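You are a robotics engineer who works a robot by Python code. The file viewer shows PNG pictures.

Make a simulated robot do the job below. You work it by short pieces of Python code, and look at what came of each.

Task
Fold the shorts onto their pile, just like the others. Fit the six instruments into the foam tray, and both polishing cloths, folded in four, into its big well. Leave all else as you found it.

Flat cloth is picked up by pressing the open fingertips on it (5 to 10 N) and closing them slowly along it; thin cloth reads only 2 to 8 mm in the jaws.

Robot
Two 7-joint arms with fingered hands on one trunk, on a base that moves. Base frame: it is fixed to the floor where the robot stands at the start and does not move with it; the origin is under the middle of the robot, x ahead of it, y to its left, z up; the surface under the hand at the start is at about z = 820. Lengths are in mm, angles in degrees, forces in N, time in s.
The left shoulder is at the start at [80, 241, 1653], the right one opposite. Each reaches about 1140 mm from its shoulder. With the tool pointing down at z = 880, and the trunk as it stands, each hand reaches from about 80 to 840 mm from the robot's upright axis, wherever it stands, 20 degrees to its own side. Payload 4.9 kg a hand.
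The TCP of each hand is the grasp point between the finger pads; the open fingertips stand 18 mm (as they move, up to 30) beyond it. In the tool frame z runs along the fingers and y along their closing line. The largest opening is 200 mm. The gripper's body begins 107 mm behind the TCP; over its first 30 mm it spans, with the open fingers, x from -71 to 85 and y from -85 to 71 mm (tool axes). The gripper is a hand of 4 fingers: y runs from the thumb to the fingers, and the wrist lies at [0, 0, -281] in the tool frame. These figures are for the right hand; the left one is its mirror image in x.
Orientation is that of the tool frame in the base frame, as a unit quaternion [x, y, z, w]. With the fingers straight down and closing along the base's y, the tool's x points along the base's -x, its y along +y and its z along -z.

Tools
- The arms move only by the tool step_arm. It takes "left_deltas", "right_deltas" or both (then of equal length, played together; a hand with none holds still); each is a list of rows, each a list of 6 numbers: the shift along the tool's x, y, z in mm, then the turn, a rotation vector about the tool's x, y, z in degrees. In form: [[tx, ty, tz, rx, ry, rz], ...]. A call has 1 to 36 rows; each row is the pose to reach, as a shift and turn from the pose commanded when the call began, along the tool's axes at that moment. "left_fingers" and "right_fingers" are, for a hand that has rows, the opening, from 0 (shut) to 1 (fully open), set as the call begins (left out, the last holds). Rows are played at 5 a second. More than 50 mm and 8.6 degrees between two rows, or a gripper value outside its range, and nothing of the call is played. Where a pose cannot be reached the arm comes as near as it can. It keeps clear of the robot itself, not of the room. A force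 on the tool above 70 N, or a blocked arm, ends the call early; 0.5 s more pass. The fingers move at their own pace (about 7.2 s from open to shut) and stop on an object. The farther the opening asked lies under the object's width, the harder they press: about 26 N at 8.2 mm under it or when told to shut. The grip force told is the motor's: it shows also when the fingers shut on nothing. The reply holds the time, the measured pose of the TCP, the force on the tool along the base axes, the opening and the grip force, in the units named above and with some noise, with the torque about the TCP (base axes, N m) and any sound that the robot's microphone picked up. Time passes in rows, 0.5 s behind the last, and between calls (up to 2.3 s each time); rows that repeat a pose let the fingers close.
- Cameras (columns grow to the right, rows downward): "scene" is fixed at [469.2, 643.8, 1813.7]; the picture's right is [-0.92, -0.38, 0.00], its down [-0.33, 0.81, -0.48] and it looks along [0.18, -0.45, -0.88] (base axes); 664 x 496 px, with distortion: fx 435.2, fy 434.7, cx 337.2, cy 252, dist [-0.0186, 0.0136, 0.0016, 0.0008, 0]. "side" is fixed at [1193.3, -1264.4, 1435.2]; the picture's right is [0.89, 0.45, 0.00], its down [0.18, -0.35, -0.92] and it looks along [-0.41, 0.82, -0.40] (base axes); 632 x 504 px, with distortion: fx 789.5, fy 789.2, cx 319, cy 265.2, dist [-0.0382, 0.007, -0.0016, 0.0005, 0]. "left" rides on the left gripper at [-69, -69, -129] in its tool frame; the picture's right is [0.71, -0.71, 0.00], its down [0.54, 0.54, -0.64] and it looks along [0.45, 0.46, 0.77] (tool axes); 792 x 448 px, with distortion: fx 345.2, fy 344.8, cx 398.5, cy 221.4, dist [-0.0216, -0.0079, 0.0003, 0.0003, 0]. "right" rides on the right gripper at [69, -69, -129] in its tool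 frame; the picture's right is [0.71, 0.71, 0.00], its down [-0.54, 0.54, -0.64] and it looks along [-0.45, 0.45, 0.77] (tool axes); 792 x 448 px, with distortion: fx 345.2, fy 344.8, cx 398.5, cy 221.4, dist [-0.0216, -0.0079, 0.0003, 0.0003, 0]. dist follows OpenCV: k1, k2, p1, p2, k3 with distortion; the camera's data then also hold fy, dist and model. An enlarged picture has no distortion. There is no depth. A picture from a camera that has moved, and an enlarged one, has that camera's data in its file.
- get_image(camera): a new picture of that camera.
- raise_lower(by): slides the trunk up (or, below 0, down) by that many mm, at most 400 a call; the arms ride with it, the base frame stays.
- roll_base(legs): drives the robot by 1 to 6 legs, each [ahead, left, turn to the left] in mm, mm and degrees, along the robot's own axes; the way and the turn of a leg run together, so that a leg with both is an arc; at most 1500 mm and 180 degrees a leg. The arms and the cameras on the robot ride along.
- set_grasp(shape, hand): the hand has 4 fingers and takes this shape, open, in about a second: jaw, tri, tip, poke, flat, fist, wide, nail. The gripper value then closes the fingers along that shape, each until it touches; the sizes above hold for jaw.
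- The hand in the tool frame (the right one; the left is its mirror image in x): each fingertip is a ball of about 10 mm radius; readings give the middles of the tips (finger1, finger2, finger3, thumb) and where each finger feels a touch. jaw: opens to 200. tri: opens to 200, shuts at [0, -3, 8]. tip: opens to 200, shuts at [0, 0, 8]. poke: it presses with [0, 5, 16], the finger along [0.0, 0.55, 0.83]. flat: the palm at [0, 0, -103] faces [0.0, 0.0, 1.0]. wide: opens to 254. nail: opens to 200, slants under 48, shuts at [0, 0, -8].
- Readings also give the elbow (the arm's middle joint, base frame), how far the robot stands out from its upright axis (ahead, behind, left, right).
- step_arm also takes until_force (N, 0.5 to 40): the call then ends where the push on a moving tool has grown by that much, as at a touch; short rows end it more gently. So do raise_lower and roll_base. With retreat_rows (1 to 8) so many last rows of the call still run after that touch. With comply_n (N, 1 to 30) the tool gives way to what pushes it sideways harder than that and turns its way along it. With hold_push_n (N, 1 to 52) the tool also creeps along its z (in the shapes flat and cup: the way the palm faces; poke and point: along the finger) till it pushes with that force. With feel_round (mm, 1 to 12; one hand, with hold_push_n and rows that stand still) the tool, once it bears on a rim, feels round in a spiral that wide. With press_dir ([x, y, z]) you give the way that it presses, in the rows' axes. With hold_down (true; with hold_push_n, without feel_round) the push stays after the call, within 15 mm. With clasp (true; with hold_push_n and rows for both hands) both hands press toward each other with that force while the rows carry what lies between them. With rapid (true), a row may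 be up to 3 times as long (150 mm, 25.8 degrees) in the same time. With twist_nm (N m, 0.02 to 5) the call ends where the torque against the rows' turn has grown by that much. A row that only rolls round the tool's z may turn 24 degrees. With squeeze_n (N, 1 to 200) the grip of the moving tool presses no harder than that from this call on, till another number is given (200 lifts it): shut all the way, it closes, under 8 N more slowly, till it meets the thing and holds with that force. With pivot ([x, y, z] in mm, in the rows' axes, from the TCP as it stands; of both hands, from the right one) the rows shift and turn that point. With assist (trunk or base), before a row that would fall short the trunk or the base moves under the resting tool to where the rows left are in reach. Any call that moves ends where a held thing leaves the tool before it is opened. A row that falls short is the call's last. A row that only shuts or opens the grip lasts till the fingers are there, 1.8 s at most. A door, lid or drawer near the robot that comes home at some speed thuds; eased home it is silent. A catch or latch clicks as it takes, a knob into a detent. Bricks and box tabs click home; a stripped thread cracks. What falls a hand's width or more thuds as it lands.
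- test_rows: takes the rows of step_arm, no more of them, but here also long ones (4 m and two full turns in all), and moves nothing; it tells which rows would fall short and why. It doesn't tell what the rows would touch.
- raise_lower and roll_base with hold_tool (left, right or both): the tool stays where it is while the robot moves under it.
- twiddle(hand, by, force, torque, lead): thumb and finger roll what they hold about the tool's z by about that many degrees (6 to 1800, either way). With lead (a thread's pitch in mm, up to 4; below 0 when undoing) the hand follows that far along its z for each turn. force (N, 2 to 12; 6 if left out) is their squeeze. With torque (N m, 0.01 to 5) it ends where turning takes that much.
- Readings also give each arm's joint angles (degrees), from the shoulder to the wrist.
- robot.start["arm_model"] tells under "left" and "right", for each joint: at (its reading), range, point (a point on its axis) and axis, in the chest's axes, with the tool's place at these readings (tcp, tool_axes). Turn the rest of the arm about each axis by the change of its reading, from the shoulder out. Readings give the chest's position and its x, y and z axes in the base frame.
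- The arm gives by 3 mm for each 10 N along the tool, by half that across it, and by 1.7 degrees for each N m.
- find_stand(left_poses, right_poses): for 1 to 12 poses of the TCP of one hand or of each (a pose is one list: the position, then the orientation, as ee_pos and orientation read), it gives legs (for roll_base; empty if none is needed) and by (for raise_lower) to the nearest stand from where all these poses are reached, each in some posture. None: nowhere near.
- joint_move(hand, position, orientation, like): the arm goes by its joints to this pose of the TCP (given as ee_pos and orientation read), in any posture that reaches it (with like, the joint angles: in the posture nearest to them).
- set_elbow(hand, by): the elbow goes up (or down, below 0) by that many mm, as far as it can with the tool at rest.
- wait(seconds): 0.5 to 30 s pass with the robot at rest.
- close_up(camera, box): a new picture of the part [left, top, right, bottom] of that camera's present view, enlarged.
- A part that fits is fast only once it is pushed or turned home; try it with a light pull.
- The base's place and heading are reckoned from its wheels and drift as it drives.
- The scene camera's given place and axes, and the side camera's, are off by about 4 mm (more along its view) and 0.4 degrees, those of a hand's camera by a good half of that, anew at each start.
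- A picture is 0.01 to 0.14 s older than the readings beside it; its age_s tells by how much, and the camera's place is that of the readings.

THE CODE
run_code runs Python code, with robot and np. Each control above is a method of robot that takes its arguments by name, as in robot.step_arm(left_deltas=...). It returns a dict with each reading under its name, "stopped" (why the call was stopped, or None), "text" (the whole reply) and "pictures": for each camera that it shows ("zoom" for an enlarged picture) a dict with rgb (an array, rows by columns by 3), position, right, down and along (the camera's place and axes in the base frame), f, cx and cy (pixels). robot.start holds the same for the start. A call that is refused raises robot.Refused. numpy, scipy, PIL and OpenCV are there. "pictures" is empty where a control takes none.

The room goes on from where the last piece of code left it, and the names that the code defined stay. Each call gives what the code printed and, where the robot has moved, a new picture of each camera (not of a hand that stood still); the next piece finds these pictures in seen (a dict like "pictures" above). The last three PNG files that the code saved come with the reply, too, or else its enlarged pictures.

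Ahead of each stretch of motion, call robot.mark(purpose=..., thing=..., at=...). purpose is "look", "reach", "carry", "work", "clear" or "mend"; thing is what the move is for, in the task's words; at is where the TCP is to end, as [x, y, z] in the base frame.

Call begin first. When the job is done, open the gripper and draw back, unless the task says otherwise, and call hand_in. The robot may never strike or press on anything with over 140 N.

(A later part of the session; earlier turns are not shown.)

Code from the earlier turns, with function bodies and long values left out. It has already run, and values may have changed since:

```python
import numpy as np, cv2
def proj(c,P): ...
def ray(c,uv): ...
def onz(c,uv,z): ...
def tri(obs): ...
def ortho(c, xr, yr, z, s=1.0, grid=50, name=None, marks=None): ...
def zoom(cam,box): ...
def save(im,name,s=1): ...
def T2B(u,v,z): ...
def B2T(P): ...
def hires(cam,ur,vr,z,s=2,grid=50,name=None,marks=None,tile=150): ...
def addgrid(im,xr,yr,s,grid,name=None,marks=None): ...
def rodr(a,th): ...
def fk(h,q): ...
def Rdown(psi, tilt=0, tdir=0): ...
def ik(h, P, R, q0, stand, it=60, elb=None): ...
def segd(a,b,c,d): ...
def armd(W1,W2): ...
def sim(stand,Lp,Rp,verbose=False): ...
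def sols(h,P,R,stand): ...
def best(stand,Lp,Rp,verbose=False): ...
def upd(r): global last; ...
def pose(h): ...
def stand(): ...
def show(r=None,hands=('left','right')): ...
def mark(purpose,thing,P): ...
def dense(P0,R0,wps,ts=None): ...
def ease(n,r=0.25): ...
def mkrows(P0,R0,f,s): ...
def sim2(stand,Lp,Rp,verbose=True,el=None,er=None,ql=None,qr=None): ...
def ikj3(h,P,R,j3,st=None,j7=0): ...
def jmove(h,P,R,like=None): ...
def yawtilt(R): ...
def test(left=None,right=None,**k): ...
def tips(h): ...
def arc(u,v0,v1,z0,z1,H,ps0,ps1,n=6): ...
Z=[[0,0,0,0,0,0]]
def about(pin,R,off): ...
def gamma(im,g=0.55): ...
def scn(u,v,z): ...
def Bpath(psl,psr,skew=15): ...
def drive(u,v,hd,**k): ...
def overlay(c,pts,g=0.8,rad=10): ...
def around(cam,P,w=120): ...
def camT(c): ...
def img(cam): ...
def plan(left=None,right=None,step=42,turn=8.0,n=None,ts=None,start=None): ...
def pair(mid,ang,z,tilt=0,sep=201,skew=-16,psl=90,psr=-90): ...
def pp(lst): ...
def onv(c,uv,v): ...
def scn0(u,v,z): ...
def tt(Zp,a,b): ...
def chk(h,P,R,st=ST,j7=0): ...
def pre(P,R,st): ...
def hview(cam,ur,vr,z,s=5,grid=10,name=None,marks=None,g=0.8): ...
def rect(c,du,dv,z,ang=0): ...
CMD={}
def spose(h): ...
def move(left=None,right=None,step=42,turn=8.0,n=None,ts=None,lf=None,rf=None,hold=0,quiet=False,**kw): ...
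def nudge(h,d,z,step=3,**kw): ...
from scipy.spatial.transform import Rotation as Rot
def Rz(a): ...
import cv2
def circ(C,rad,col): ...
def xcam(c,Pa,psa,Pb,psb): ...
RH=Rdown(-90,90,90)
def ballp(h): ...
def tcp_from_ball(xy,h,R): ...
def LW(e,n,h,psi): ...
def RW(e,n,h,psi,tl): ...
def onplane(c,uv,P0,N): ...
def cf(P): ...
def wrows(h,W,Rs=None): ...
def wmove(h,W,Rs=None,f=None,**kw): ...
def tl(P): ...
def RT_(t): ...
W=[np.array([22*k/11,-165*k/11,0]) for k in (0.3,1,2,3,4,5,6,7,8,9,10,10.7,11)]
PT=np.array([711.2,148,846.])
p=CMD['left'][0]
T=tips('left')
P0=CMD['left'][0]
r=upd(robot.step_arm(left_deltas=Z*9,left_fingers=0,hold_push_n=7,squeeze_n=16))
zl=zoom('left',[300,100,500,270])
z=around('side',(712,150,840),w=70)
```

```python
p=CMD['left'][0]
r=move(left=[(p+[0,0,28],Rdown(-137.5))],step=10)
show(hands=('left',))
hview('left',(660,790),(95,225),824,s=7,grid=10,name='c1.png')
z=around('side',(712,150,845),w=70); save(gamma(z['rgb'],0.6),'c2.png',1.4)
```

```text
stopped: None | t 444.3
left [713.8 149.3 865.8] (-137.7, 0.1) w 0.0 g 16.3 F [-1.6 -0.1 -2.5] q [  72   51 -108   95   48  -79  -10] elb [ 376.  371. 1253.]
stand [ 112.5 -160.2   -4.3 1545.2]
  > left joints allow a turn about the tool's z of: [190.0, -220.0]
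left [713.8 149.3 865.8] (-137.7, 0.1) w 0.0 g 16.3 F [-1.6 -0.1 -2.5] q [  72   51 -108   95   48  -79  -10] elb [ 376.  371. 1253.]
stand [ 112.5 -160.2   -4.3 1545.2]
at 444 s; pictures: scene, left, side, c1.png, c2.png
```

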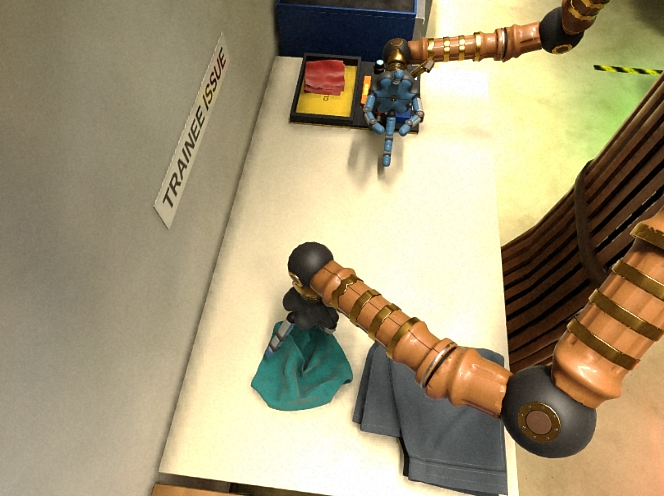

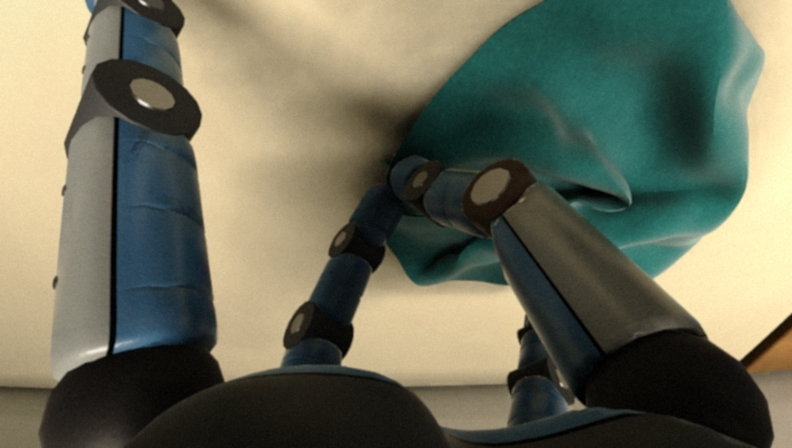

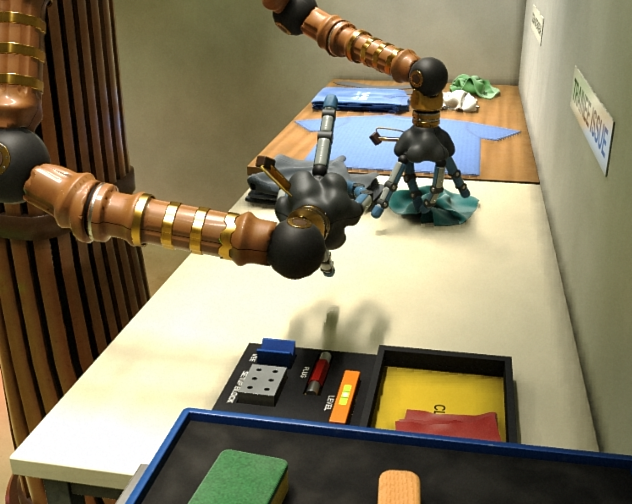

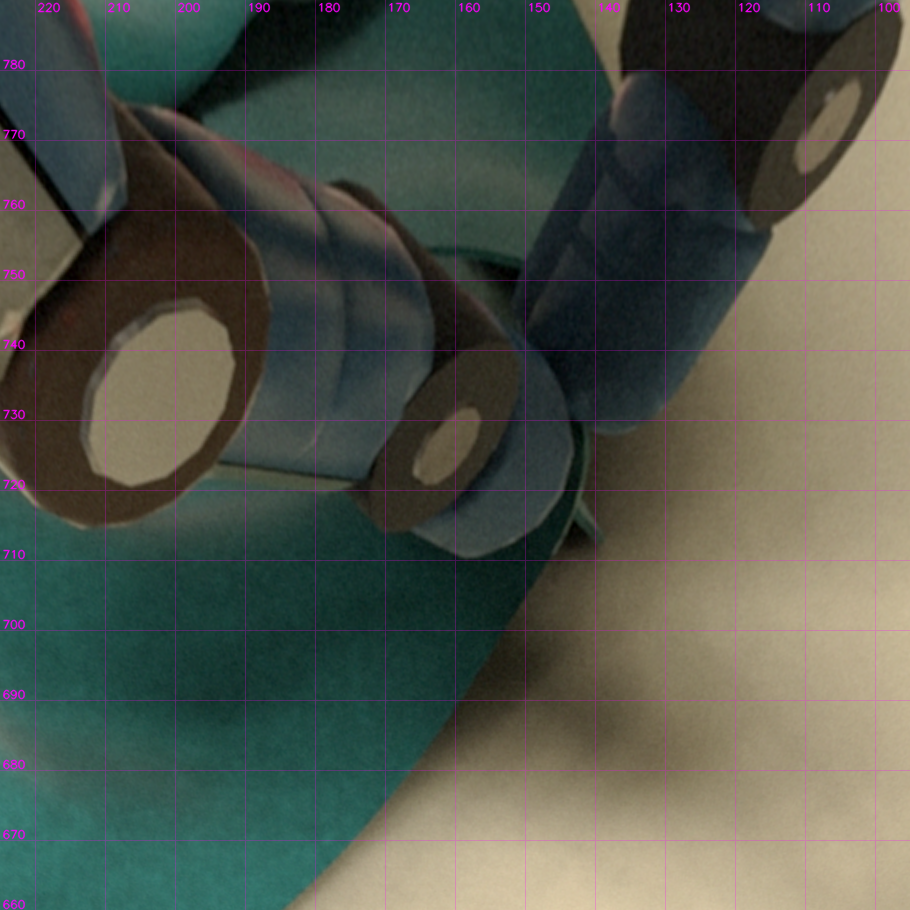

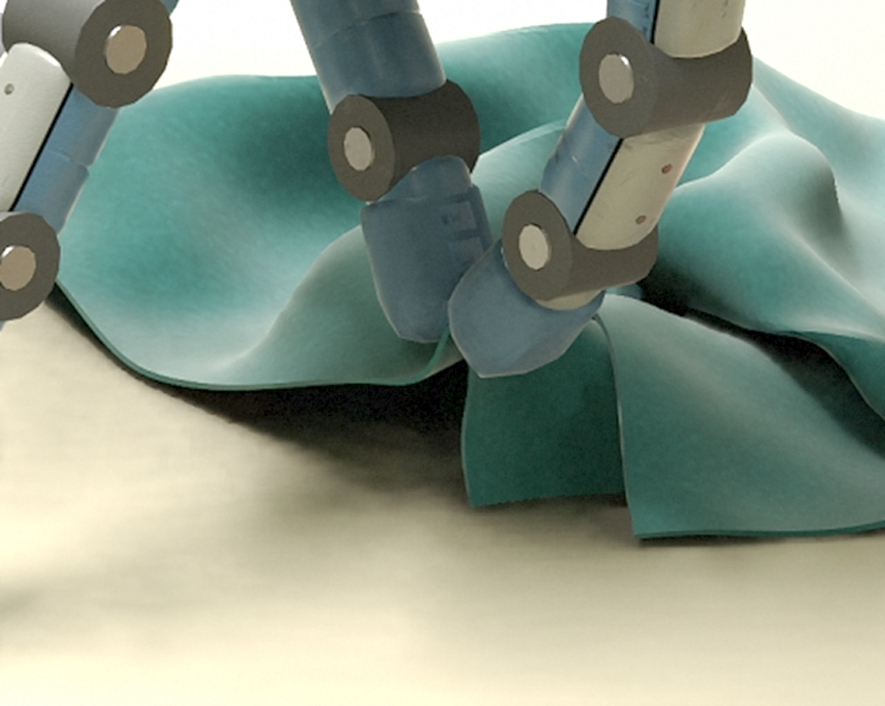

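```python
mark('work','teal polishing cloth, shake out',(680,-40,1245))
L=[(np.array([722,150,960.]),Rdown(-135)),(np.array([720,110,1110.]),Rdown(-120)),(np.array([700,30,1210.]),Rdown(-102)),(np.array([680,-40,1245.]),Rdown(-90))]
t=test(left=L,step=22); print(t['text'][:150])
r=move(left=L,step=22,turn=6,hold=3)
show()
zs=camT(zoom('side',[330,20,490,240])); save(gamma(zs['rgb'],0.55),'c1.png',2)
zl=camT(zoom('left',[280,0,540,260])); save(gamma(zl['rgb'],0.5),'c2.png',1.4)
zr=camT(zoom('right',[280,0,640,260])); save(gamma(zr['rgb'],0.5),'c3.png',1.5)
```

```text
27 rows; every row is in reach
every row is in reach
left fingertips at the last pose, as now bent (base frame): [[698.0, 29.0, 1241.0], [673.0, 151.0, 1236.0], [628.0, 272.0, 1245.
stopped: None | t 451.0
left [ 678.8  -40.8 1245.3] (-90.1, 0.3) w 0.0 g 15.6 F [-1.7 -0.2 -0.4] q [ 49  82 -88 124  85 -96  79] elb [ 555.  356. 1486.]
stand [ 112.5 -160.2   -4.3 1544.7]
  > left joints allow a turn about the tool's z of: [250.0, -90.0]
left [ 678.8  -40.8 1245.3] (-90.1, 0.3) w 0.0 g 15.6 F [-1.7 -0.2 -0.4] q [ 49  82 -88 124  85 -96  79] elb [ 555.  356. 1486.]
right [ 584.7 -301.7 1036.1] (-90.1, 89.9) w 35.0 g 0.2 F [ 3.4  0.1 -1.3] q [  97   25 -107   89  115  -86   -8] elb [ 177. -591. 1135.]
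stand [ 112.5 -160.2   -4.3 1544.7]
at 452 s; pictures: scene, right, left, side, c1.png, c2.png, c3.png
```

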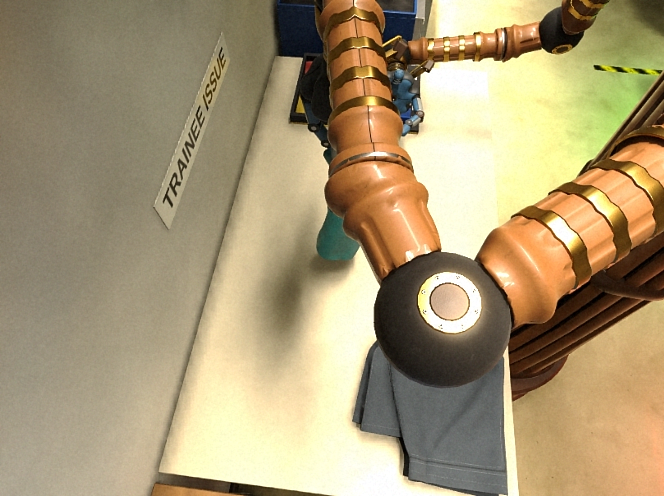

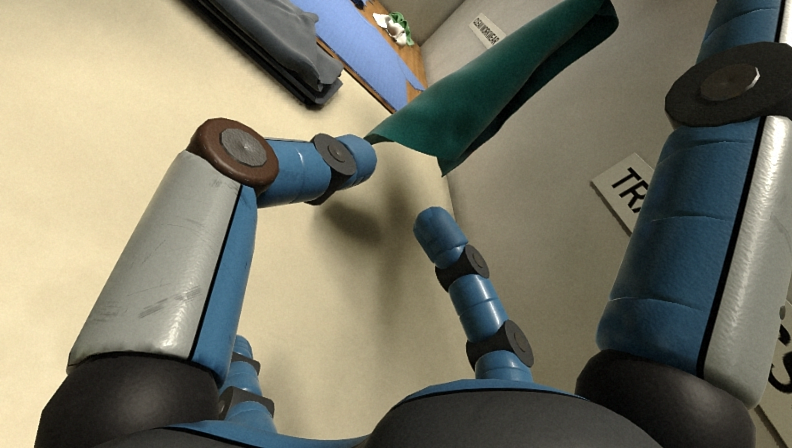

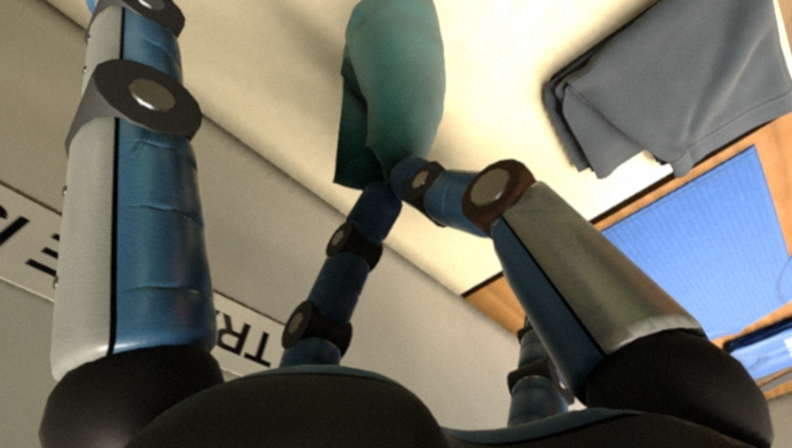

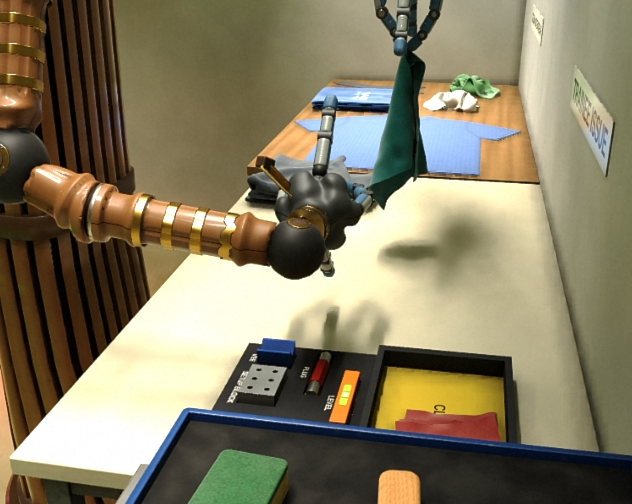

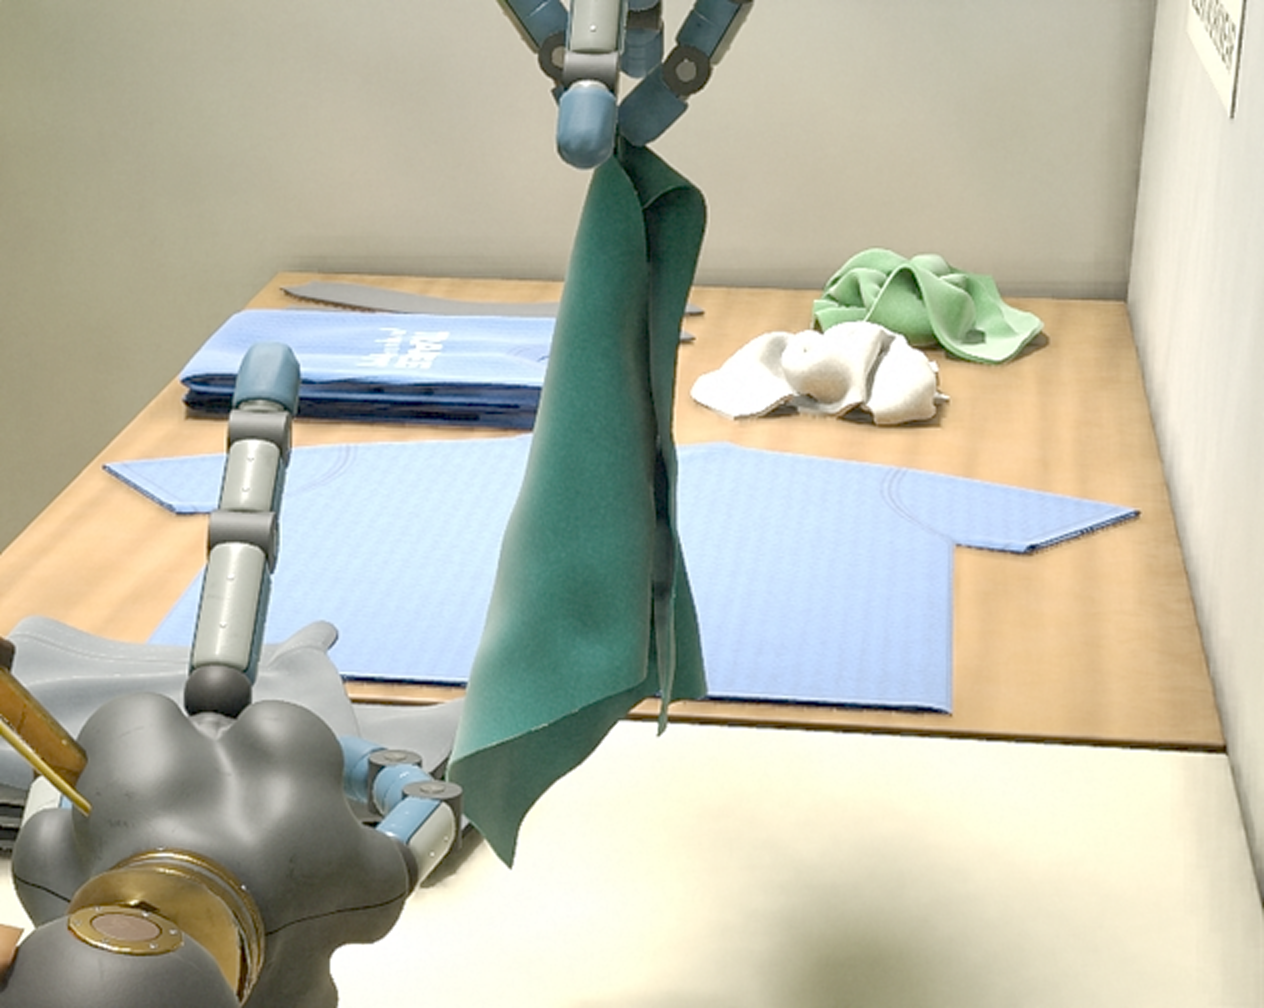

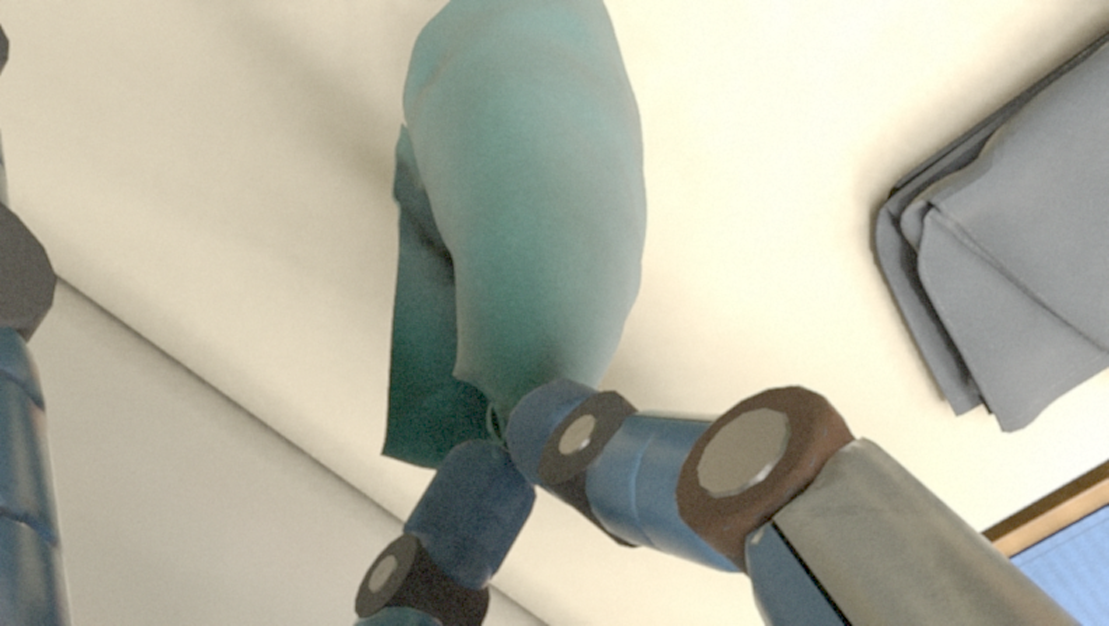

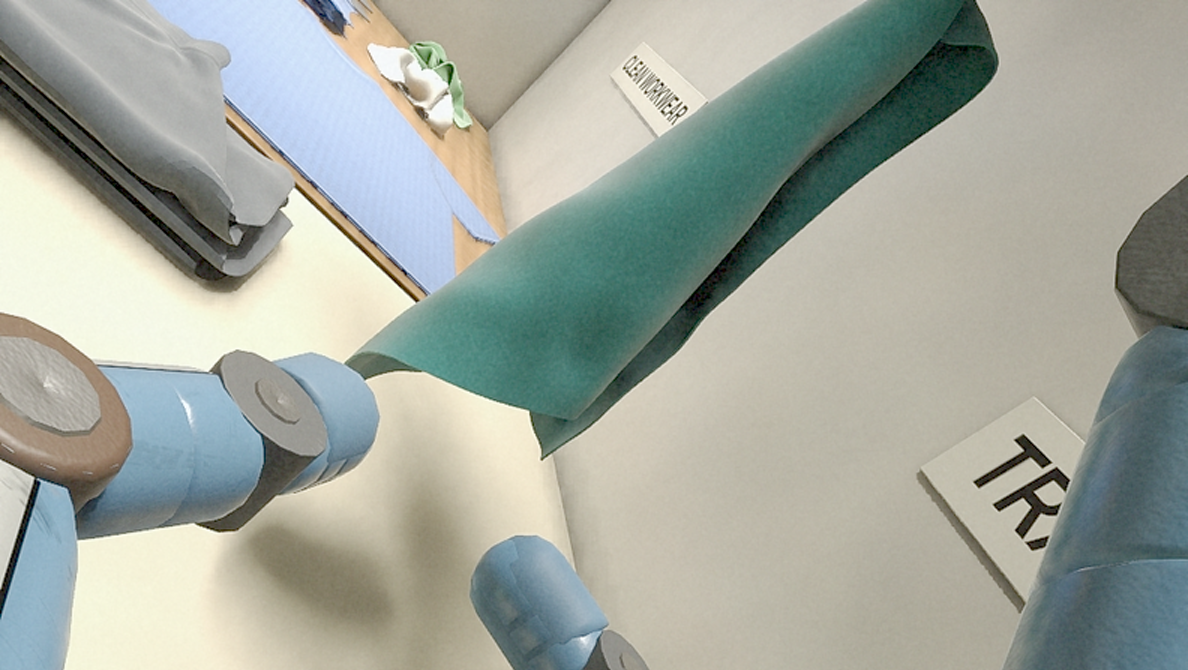

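```python
zs2=camT(zoom('side',[385,130,445,200])); save(gamma(zs2['rgb'],0.45),'c1.png',1.8)
zr2=camT(zoom('right',[410,110,500,190])); save(gamma(zr2['rgb'],0.45),'c2.png',1.4)
zs3=camT(zoom('side',[380,35,440,100])); save(gamma(zs3['rgb'],0.45),'c3.png',1.5)
print('C',tri([(zs,(662/2,736/2)),(zr,(542/1.5,459/1.5))]))
print('B/fold',tri([(zs,(645/2,680/2)),(zr,(577/1.5,419/1.5))]))
print('other',tri([(zs,(706/2,697/2)),(zr,(530/1.5,412/1.5))]))
print('left bend',tri([(zs,(448/2,765/2)),(zr,(360/1.5,354/1.5))]))
print('flap tip',tri([(zs,(706/2,200/2)),(zl,(384/1.4,454/1.4))]))
```

```text
C (array([715.72508279, -71.61947145, 982.93393141]), [2.8, 2.8])
B/fold (array([ 707.94286559,  -76.34111056, 1009.40614383]), [1.8, 1.8])
other (array([729.71456385,   6.36120222, 974.71376935]), [6.0, 6.0])
left bend (array([621.64129058, -53.40696985, 956.69420141]), [5.1, 5.1])
flap tip (array([ 719.23498883,  -52.53479224, 1204.40078685]), [2.8, 2.8])
at 455 s; pictures: c1.png, c2.png, c3.png
```

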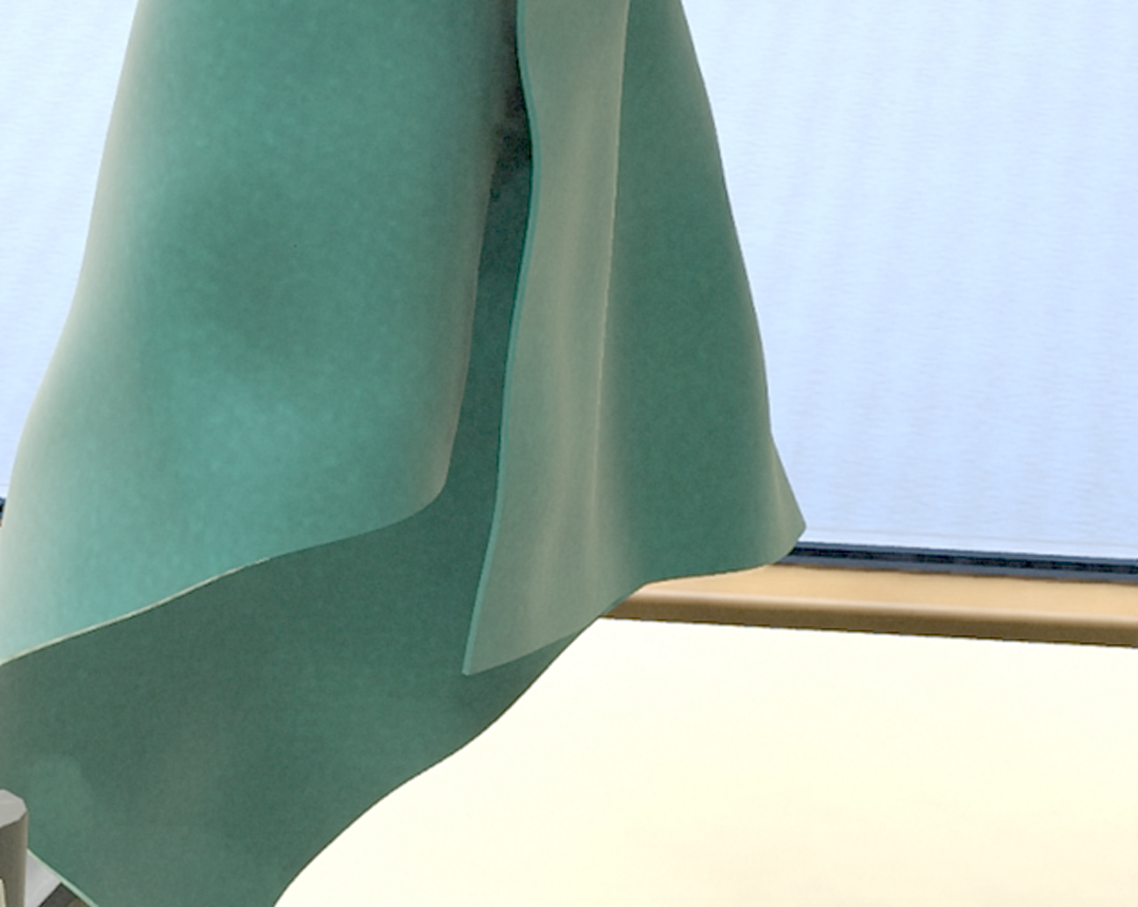

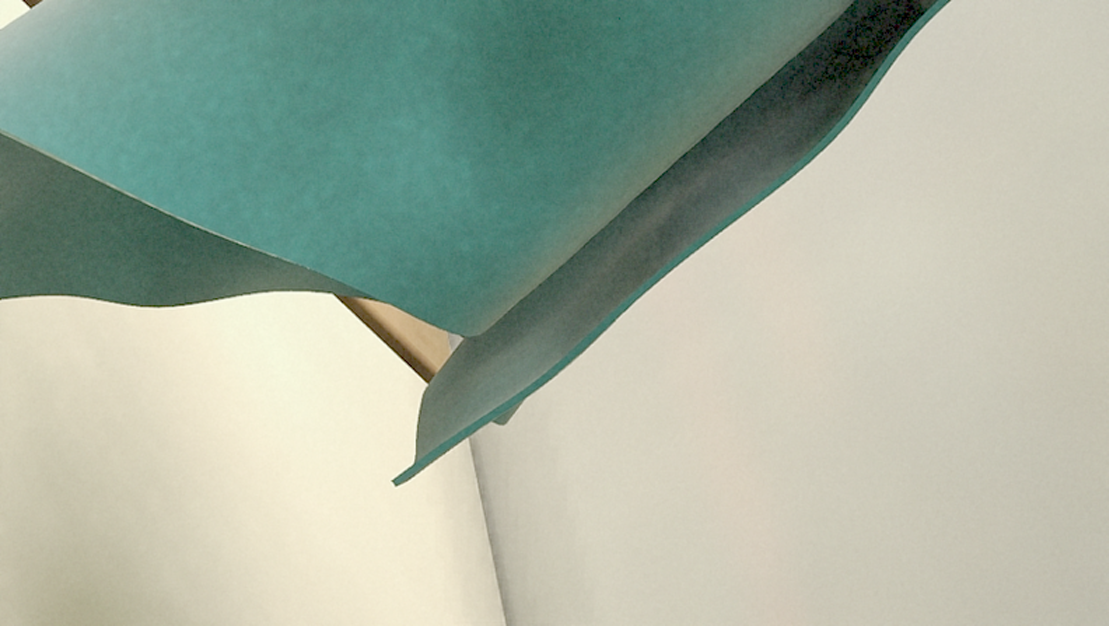

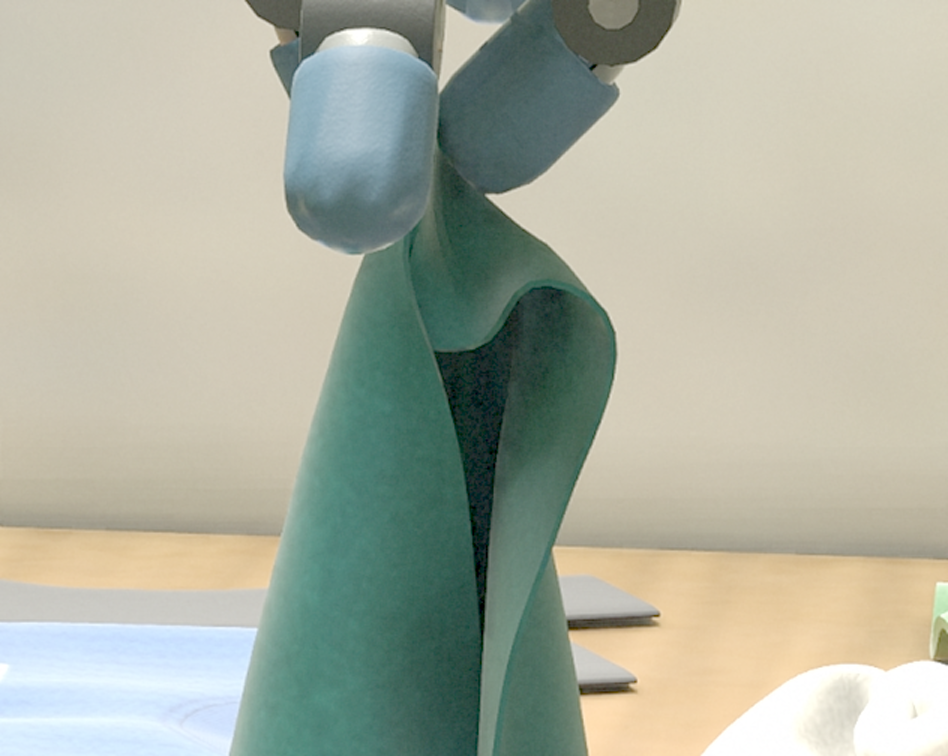

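```python
def dens(P,n=40):
    P=np.array(P,float); t=np.r_[0,np.cumsum(np.linalg.norm(np.diff(P,axis=0),axis=1))]; s=np.linspace(0,t[-1],n*len(P))
    return np.c_[np.interp(s,t,P[:,0]),np.interp(s,t,P[:,1])]
def ray(c,uv):
    o=np.array(c['position']); d=onz(c,uv,o[2]-100)-o
    d=np.array(c['along'])+np.array(c['right'])*(uv[0]-c['cx'])/c['f']+np.array(c['down'])*(uv[1]-c['cy'])/c['f']
    return o,d/np.linalg.norm(d)
def match(c1,P1,c2,P2,shift=np.zeros(3)):
    out=[]; R2=[ray(c2,q) for q in dens(P2,12)]
    for q in P1:
        o1,d1=ray(c1,q); o1=o1+shift; best=None
        for o2,d2 in R2:
            n=np.cross(d1,d2); dist=abs((o2-o1)@n)/np.linalg.norm(n)
            if best is None or dist<best[0]:
                t=np.linalg.lstsq(np.c_[d1,-d2],o2-o1,rcond=None)[0]; best=(dist,o2+t[1]*d2)
        out.append(np.r_[np.round(best[1]),round(best[0],1)])
    return np.array(out)
sh=np.array([-3.5,0,0])
S=np.array([(645,680),(630,687),(600,698),(570,711),(545,724),(510,738),(480,750),(455,762)])/2
Rr=np.array([(577,419),(560,416),(530,411),(500,403),(470,391),(440,379),(415,370),(390,356),(365,352),(350,360)])/1.5
print(match(zs,S,zr,Rr,sh))
def tri2(c1,q1,c2,q2,shift):
    o1,d1=ray(c1,q1); o2,d2=ray(c2,q2); o1=o1+shift
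    t=np.linalg.lstsq(np.c_[d1,-d2],o2-o1,rcond=None)[0]; return np.round(o2+t[1]*d2,1),round(np.linalg.norm(o1+t[0]*d1-o2-t[1]*d2),1)
print('C',tri2(zs2,(468/1.8,673/1.8),zr2,(395/1.4,485/1.4),sh),'fold',tri2(zs2,(440/1.8,497/1.8),zr2,(478/1.4,337/1.4),sh))
S=np.array([(480,590),(495,510),(502,400),(520,280),(533,160),(520,40)])/1.8
Rr=np.array([(395,485),(450,445),(530,392),(640,295),(750,205),(830,140),(900,50),(945,0)])/1.4
print(match(zs2,S,zr2,Rr,sh))
S=np.array([(520,660),(560,645),(600,617),(645,585)])/1.8
Rr=np.array([(395,485),(415,460),(420,415),(430,383),(460,340)])/1.4
print(match(zs2,S,zr2,Rr,sh))
```

```text
Traceback (most recent call last):
  File "code152", line 5, in ray
    o=np.array(c['position']); d=onz(c,uv,o[2]-100)-o
                                 ~~~^^^^^^^^^^^^^^^
  File "code2", line 22, in onz
    d=ray(c,uv); t=(z-c['position'][2])/d[...,2]
  File "code152", line 5, in ray
    o=np.array(c['position']); d=onz(c,uv,o[2]-100)-o
                                 ~~~^^^^^^^^^^^^^^^
  File "code2", line 22, in onz
    d=ray(c,uv); t=(z-c['position'][2])/d[...,2]
RecursionError: maximum recursion depth exceeded
at 455 s; pictures: none, as the robot has not moved
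```

```python
def ray(c,uv):
    uv=np.array(uv,float); shp=uv.shape[:-1]; q=uv.reshape(-1,1,2)
    K=np.array([[c['f'],0,c['cx']],[0,c.get('fy',c['f']),c['cy']],[0,0,1.]])
    D=np.array(c['dist'],float) if c.get('dist') is not None else np.zeros(5)
    n=cv2.undistortPoints(q,K,D).reshape(-1,2)
    d=np.array(c['along'])[None]+n[:,:1]*np.array(c['right'])[None]+n[:,1:]*np.array(c['down'])[None]
    d/=np.linalg.norm(d,axis=1,keepdims=True)
    return d.reshape(shp+(3,))
def oray(c,uv): return np.array(c['position'],float),ray(c,uv)
def match(c1,P1,c2,P2,shift=np.zeros(3)):
    out=[]; R2=[oray(c2,q) for q in dens(P2,12)]
    for q in P1:
        o1,d1=oray(c1,q); o1=o1+shift; best=None
        for o2,d2 in R2:
            n=np.cross(d1,d2); dist=abs((o2-o1)@n)/np.linalg.norm(n)
            if best is None or dist<best[0]:
                t=np.linalg.lstsq(np.c_[d1,-d2],o2-o1,rcond=None)[0]; best=(dist,o2+t[1]*d2)
        out.append(np.r_[np.round(best[1]),round(best[0],1)])
    return np.array(out)
def tri2(c1,q1,c2,q2,shift=np.zeros(3)):
    o1,d1=oray(c1,q1); o2,d2=oray(c2,q2); o1=o1+shift
    t=np.linalg.lstsq(np.c_[d1,-d2],o2-o1,rcond=None)[0]; return np.round(o2+t[1]*d2,1),round(np.linalg.norm(o1+t[0]*d1-o2-t[1]*d2),1)
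print('check',tri([(zs,(662/2,736/2)),(zr,(542/1.5,459/1.5))]))
cs=img('side'); P=np.array([[700,-60,990.],[500,100,821]]); print(onz(cs,proj(cs,P)[0],990))
sh=np.array([-3.5,0,0])
S=np.array([(645,680),(630,687),(600,698),(570,711),(545,724),(510,738),(480,750),(455,762)])/2
Rr=np.array([(577,419),(560,416),(530,411),(500,403),(470,391),(440,379),(415,370),(390,356),(365,352),(350,360)])/1.5
print(match(zs,S,zr,Rr,sh))
print('C',tri2(zs2,(468/1.8,673/1.8),zr2,(395/1.4,485/1.4),sh),'fold',tri2(zs2,(440/1.8,497/1.8),zr2,(478/1.4,337/1.4),sh))
S=np.array([(480,590),(495,510),(502,400),(520,280),(533,160),(520,40)])/1.8
Rr=np.array([(395,485),(450,445),(530,392),(640,295),(750,205),(830,140),(900,50),(945,0)])/1.4
print(match(zs2,S,zr2,Rr,sh))
S=np.array([(520,660),(560,645),(600,617),(645,585)])/1.8
Rr=np.array([(395,485),(415,460),(420,415),(430,383),(460,340)])/1.4
print(match(zs2,S,zr2,Rr,sh))
```

```text
check (array([715.72508279, -71.61947145, 982.93393141]), [2.8, 2.8])
[700.04759566 -59.93293956 990.        ]
[[ 705.   -83.  1009.     3.7]
 [ 699.   -93.  1012.     0.6]
 [ 688.  -102.  1010.     0.1]
 [ 676.  -106.  1005.     0. ]
 [ 666.  -105.   999.     0.2]
 [ 651.  -100.   990.     0. ]
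 [ 638.   -96.   983.     0. ]
 [ 626.   -84.   973.     0. ]]
C (array([695.1, -90.6, 984.8]), np.float64(2.6)) fold (array([ 689.4,  -81.8, 1006.9]), np.float64(4.6))
[[ 697.   -90.  1001.     0.5]
 [ 698.   -89.  1012.     0.5]
 [ 698.   -87.  1029.     0.5]
 [ 700.   -83.  1045.     0.4]
 [ 701.   -81.  1063.     0.4]
 [ 698.   -78.  1080.     0.3]]
[[702.  -74.  985.    0. ]
 [707.  -58.  983.    0.1]
 [712.  -42.  982.    0.2]
 [717.  -25.  983.    0.1]]
at 458 s; pictures: none, as the robot has not moved
```

```python
zs4=camT(zoom('side',[365,130,445,215])); save(gamma(zs4['rgb'],0.45),'c1.png',1.8)
zr4=camT(zoom('right',[360,100,500,190])); save(gamma(zr4['rgb'],0.45),'c2.png',1.5)
for P in ([695,-90.6,985],[712,-72,983]):
    print(np.round(proj(zs4,np.array([P])-sh)*1.8),np.round(proj(zr4,np.array([P]))*1.5))
```

```text
[[590. 568.]] [[628. 536.]]
[[692. 553.]] [[679. 545.]]
at 460 s; pictures: c1.png, c2.png
```

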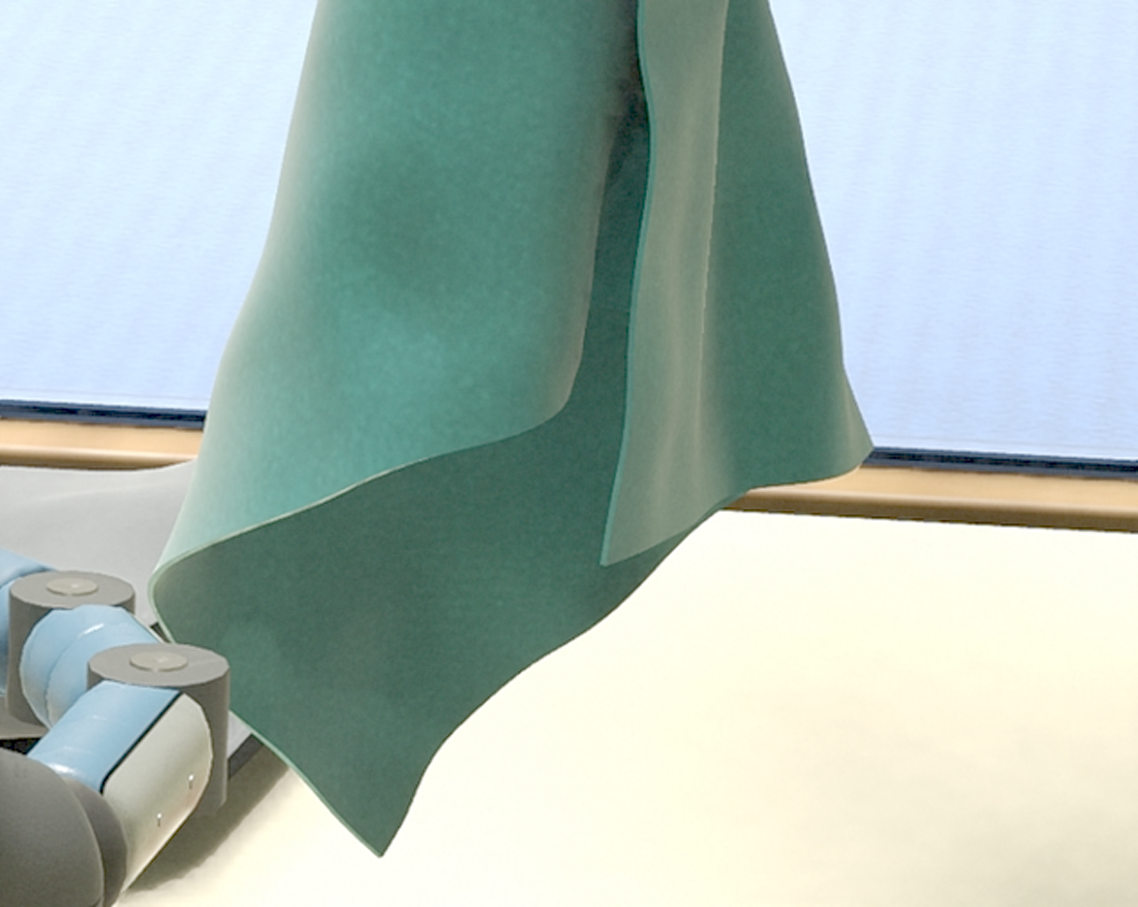

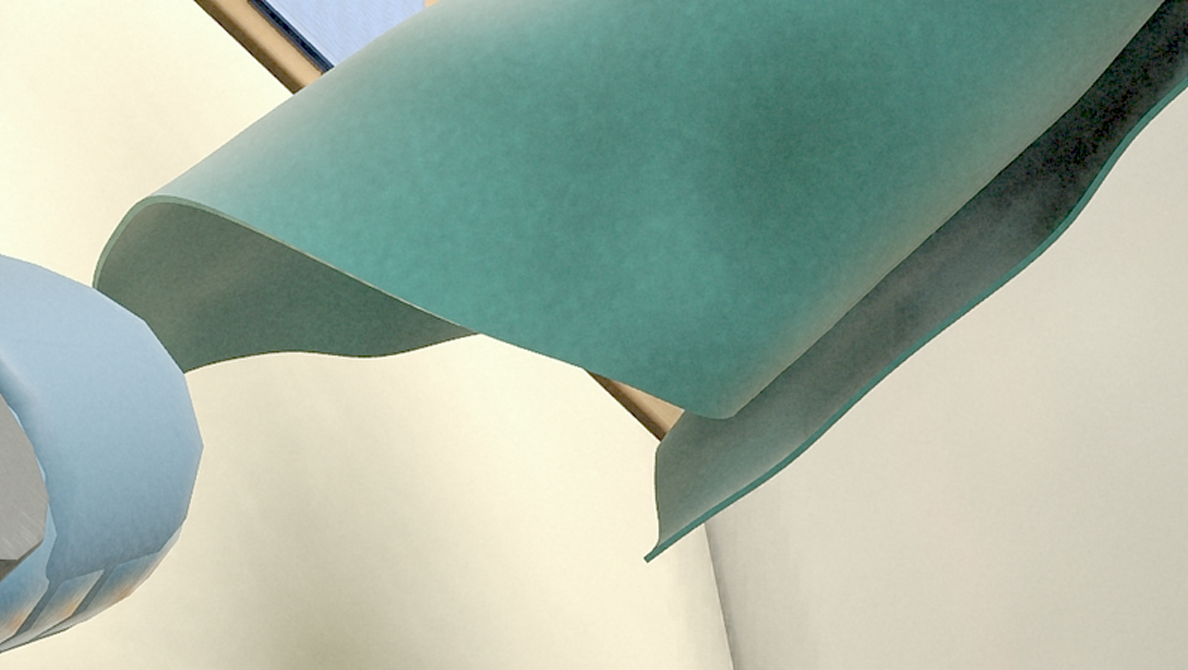

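```python
RG=RH@Rot.from_euler('z',-10,degrees=True).as_matrix()
mark('reach','teal polishing cloth, second corner',(702,-84,994))
pathR=[(np.array([680,-215,1005.]),RG)]
t=test(right=pathR+[(np.array([702,-84,994.]),RG)]); print(t['text'][:150])
r=move(right=pathR,rf=0.13,step=22,hold=2)
zrA=camT(zoom('right',[300,40,520,220])); zsA=camT(zoom('side',[365,110,445,215])); pA=pose('right')[0]
r=move(right=[(np.array([701,-133,994.]),RG)],step=18,hold=2)
show(hands=('right',)); print(tips('right'))
zrB=camT(zoom('right',[300,60,520,260]))
save(gamma(zrA['rgb'],0.45),'c1.png',1.5); save(gamma(zrB['rgb'],0.45),'c2.png',1.5); save(gamma(zsA['rgb'],0.45),'c3.png',1.5)
```

```text
8 rows; every row is in reach
every row is in reach
right fingertips at the last pose, as now bent (base frame): [[676.0, 94.0, 1139.0], [720.0, 129.0, 1000.0], [726.0, 108.0, 851.
stopped: None | t 462.5
right [ 679.9 -216.  1005.8] (-89.6, 90.0) w 25.8 g 0.0 F [ 3.   0.6 -1.4] q [ 61  24 -83  73 116 -79 -23] elb [ 288. -557. 1138.]
stand [ 112.5 -160.2   -4.3 1545.6]
  > right joints allow a turn about the tool's z of: [220.0, -150.0]
stopped: None | t 464.6
right [ 700.6 -133.7  994.8] (-89.6, 90.0) w 25.8 g 0.2 F [ 2.9  1.  -1.4] q [ 46  24 -79  68 120 -71 -26] elb [ 326. -531. 1141.]
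stand [ 112.5 -160.2   -4.3 1544.8]
  > right joints allow a turn about the tool's z of: [220.0, -150.0]
right [ 700.6 -133.7  994.8] (-89.6, 90.0) w 25.8 g 0.2 F [ 2.9  1.  -1.4] q [ 46  24 -79  68 120 -71 -26] elb [ 326. -531. 1141.]
stand [ 112.5 -160.2   -4.3 1544.8]
[[ 676.23928044 -146.25499575 1138.24224766]
 [ 723.14980038 -126.21321291  998.39769089]
 [ 724.85530727 -146.42241835  850.62188346]
 [ 677.84778951 -125.66332852  990.97573436]]
at 465 s; pictures: scene, right, side, c1.png, c2.png, c3.png
```

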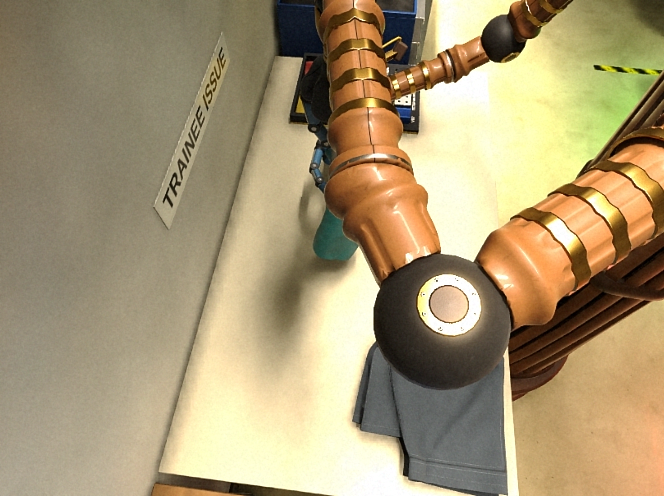

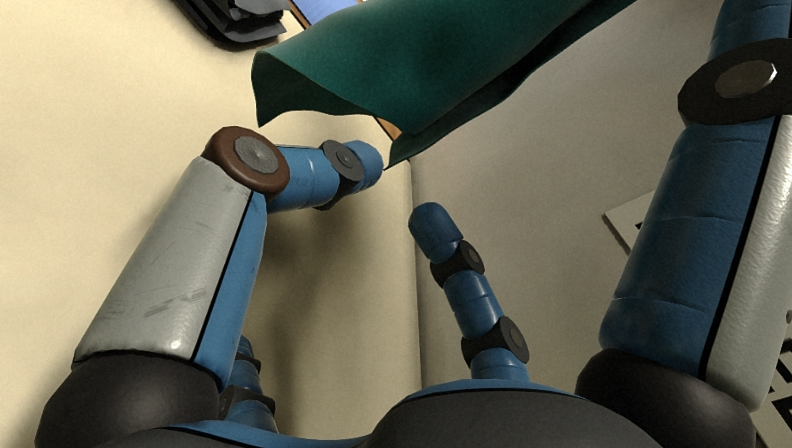

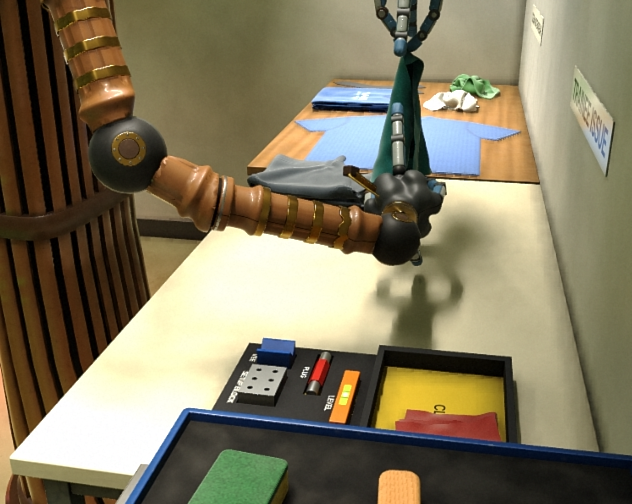

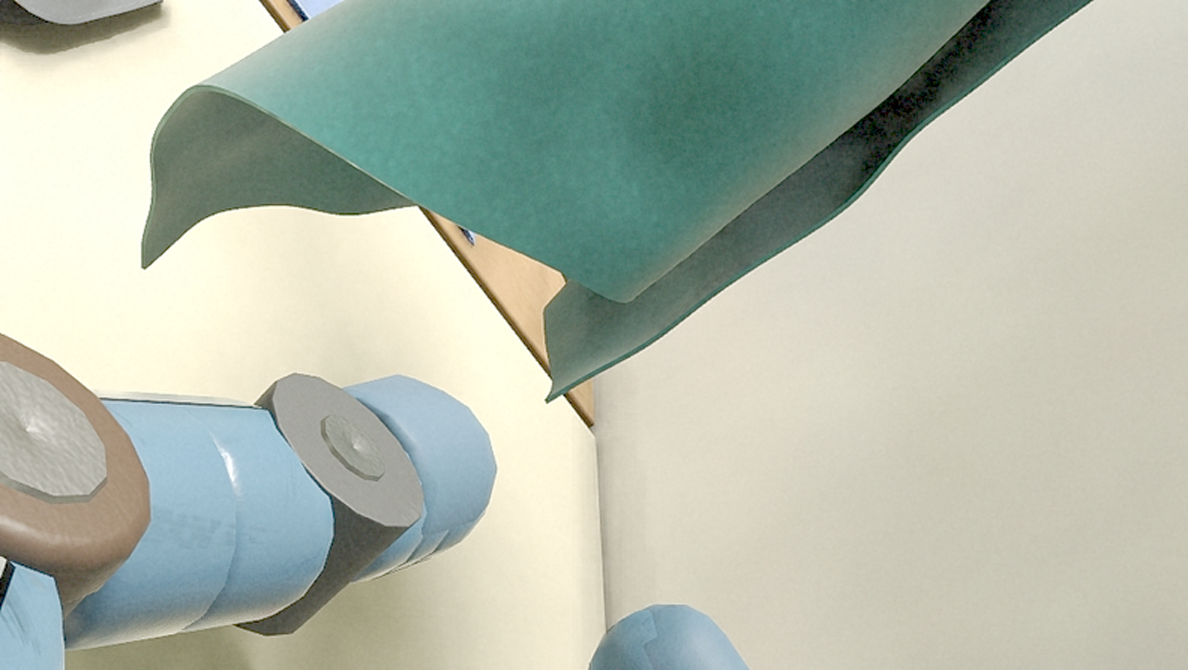

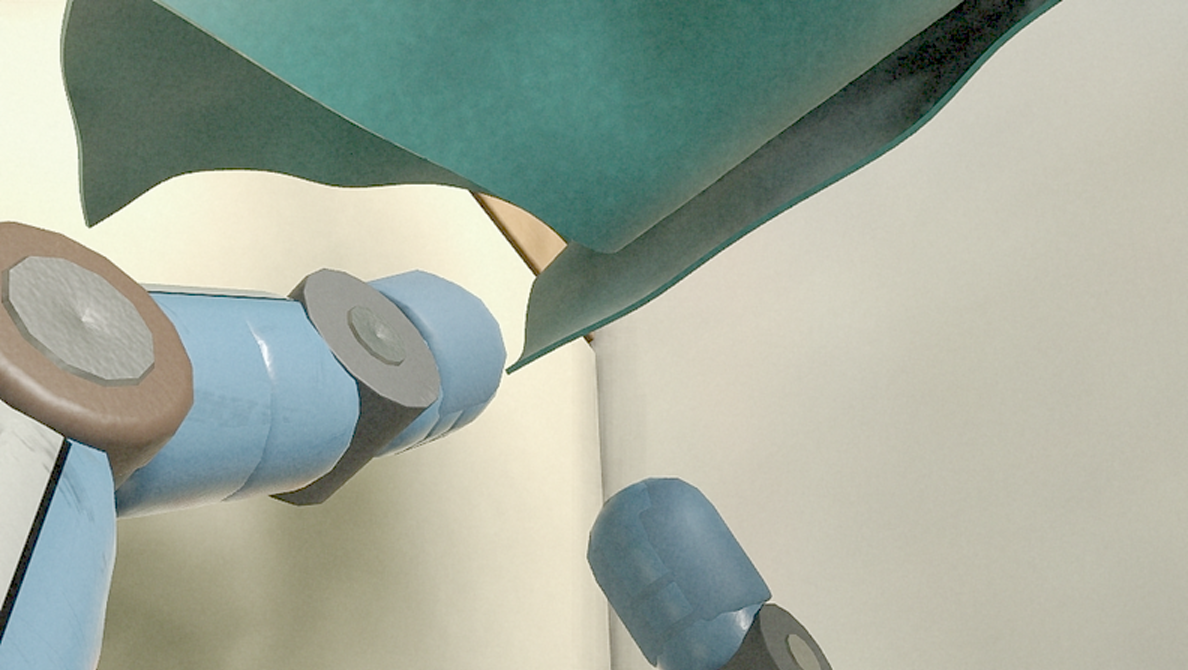

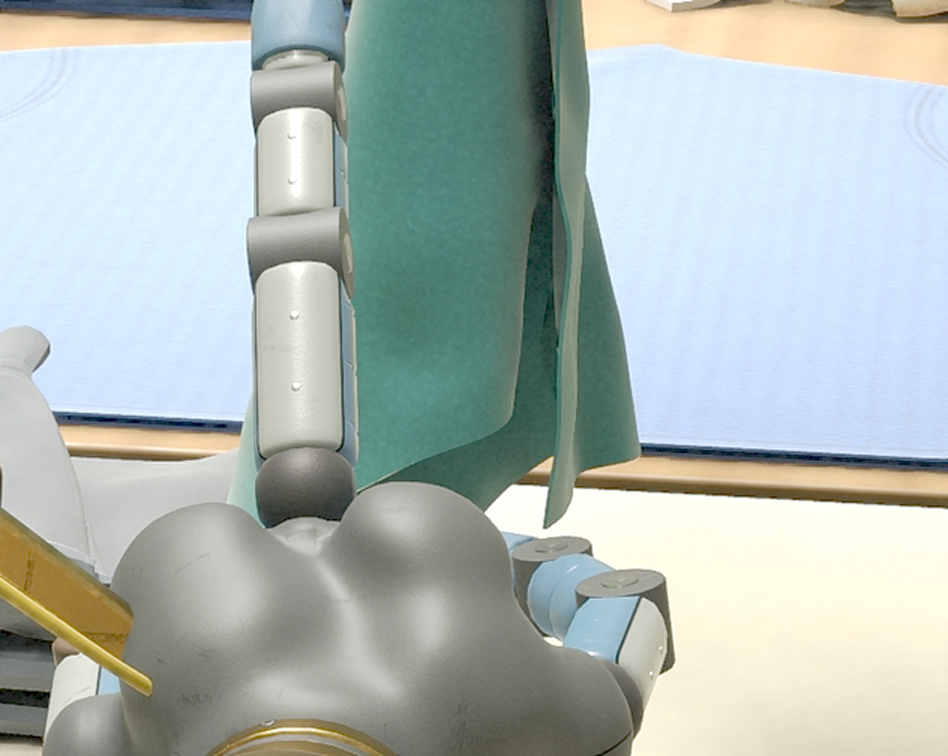

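```python
print(pose('left')[0], pose('right')[0])
```

```text
[ 678.70241267  -39.50613925 1244.6       ] [ 700.59035581 -133.68770828  994.8       ]
at 465 s; pictures: none, as the robot has not moved
```

```python
show()
cr=img('right'); cs=img('side'); cl=img('left'); csc=img('scene')
C0=np.array([703,-84,984.])
print(proj(cr,C0),proj(cs,C0),proj(csc,C0))
def zz(cam,c,P,w):
    H,W=c['rgb'].shape[:2]; uv=proj(c,np.array(P,float)); h=w*H/W
    l=np.clip(uv[0]-w/2,0,W-w); t=np.clip(uv[1]-h/2,0,H-h); return camT(zoom(cam,[l,t,l+w,t+h]))
zr=zz('right',cr,C0+[0,0,15],260); zs=zz('side',cs,C0+[0,0,30],110); zc=zz('scene',csc,C0+[0,0,30],110)
save(gamma(zr,0.8),'a.png',1.5); save(gamma(zs,0.8),'b.png',1.5); save(gamma(zc,0.8),'c.png',1.5)
print(proj(zr,C0)*1.5,proj(zs,C0)*1.5,proj(zc,C0)*1.5)
print(tips('right').round(1))
```

```text
left [ 678.7  -39.5 1244.6] (-90.1, 0.3) w 0.0 g 16.1 F [-2.  -0.8  0.1] q [ 49  82 -88 124  85 -96  79] elb [ 554.  357. 1486.]
right [ 700.6 -133.7  994.8] (-89.6, 90.0) w 25.8 g 0.2 F [ 2.9  1.  -1.4] q [ 46  24 -79  68 120 -71 -26] elb [ 326. -531. 1141.]
stand [ 112.5 -160.2   -4.3 1544.8]
[384.91107829 164.38871667] [409.66652388 182.76331702] [333.62344508 209.39979475]
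[498.15056301 396.02787791] [470.34452456 505.26537204] [494.57732369 440.91941078]
[[ 676.2 -146.3 1138.2]
 [ 723.1 -126.2  998.4]
 [ 724.9 -146.4  850.6]
 [ 677.8 -125.7  991. ]]
at 465 s; pictures: a.png, b.png, c.png
```

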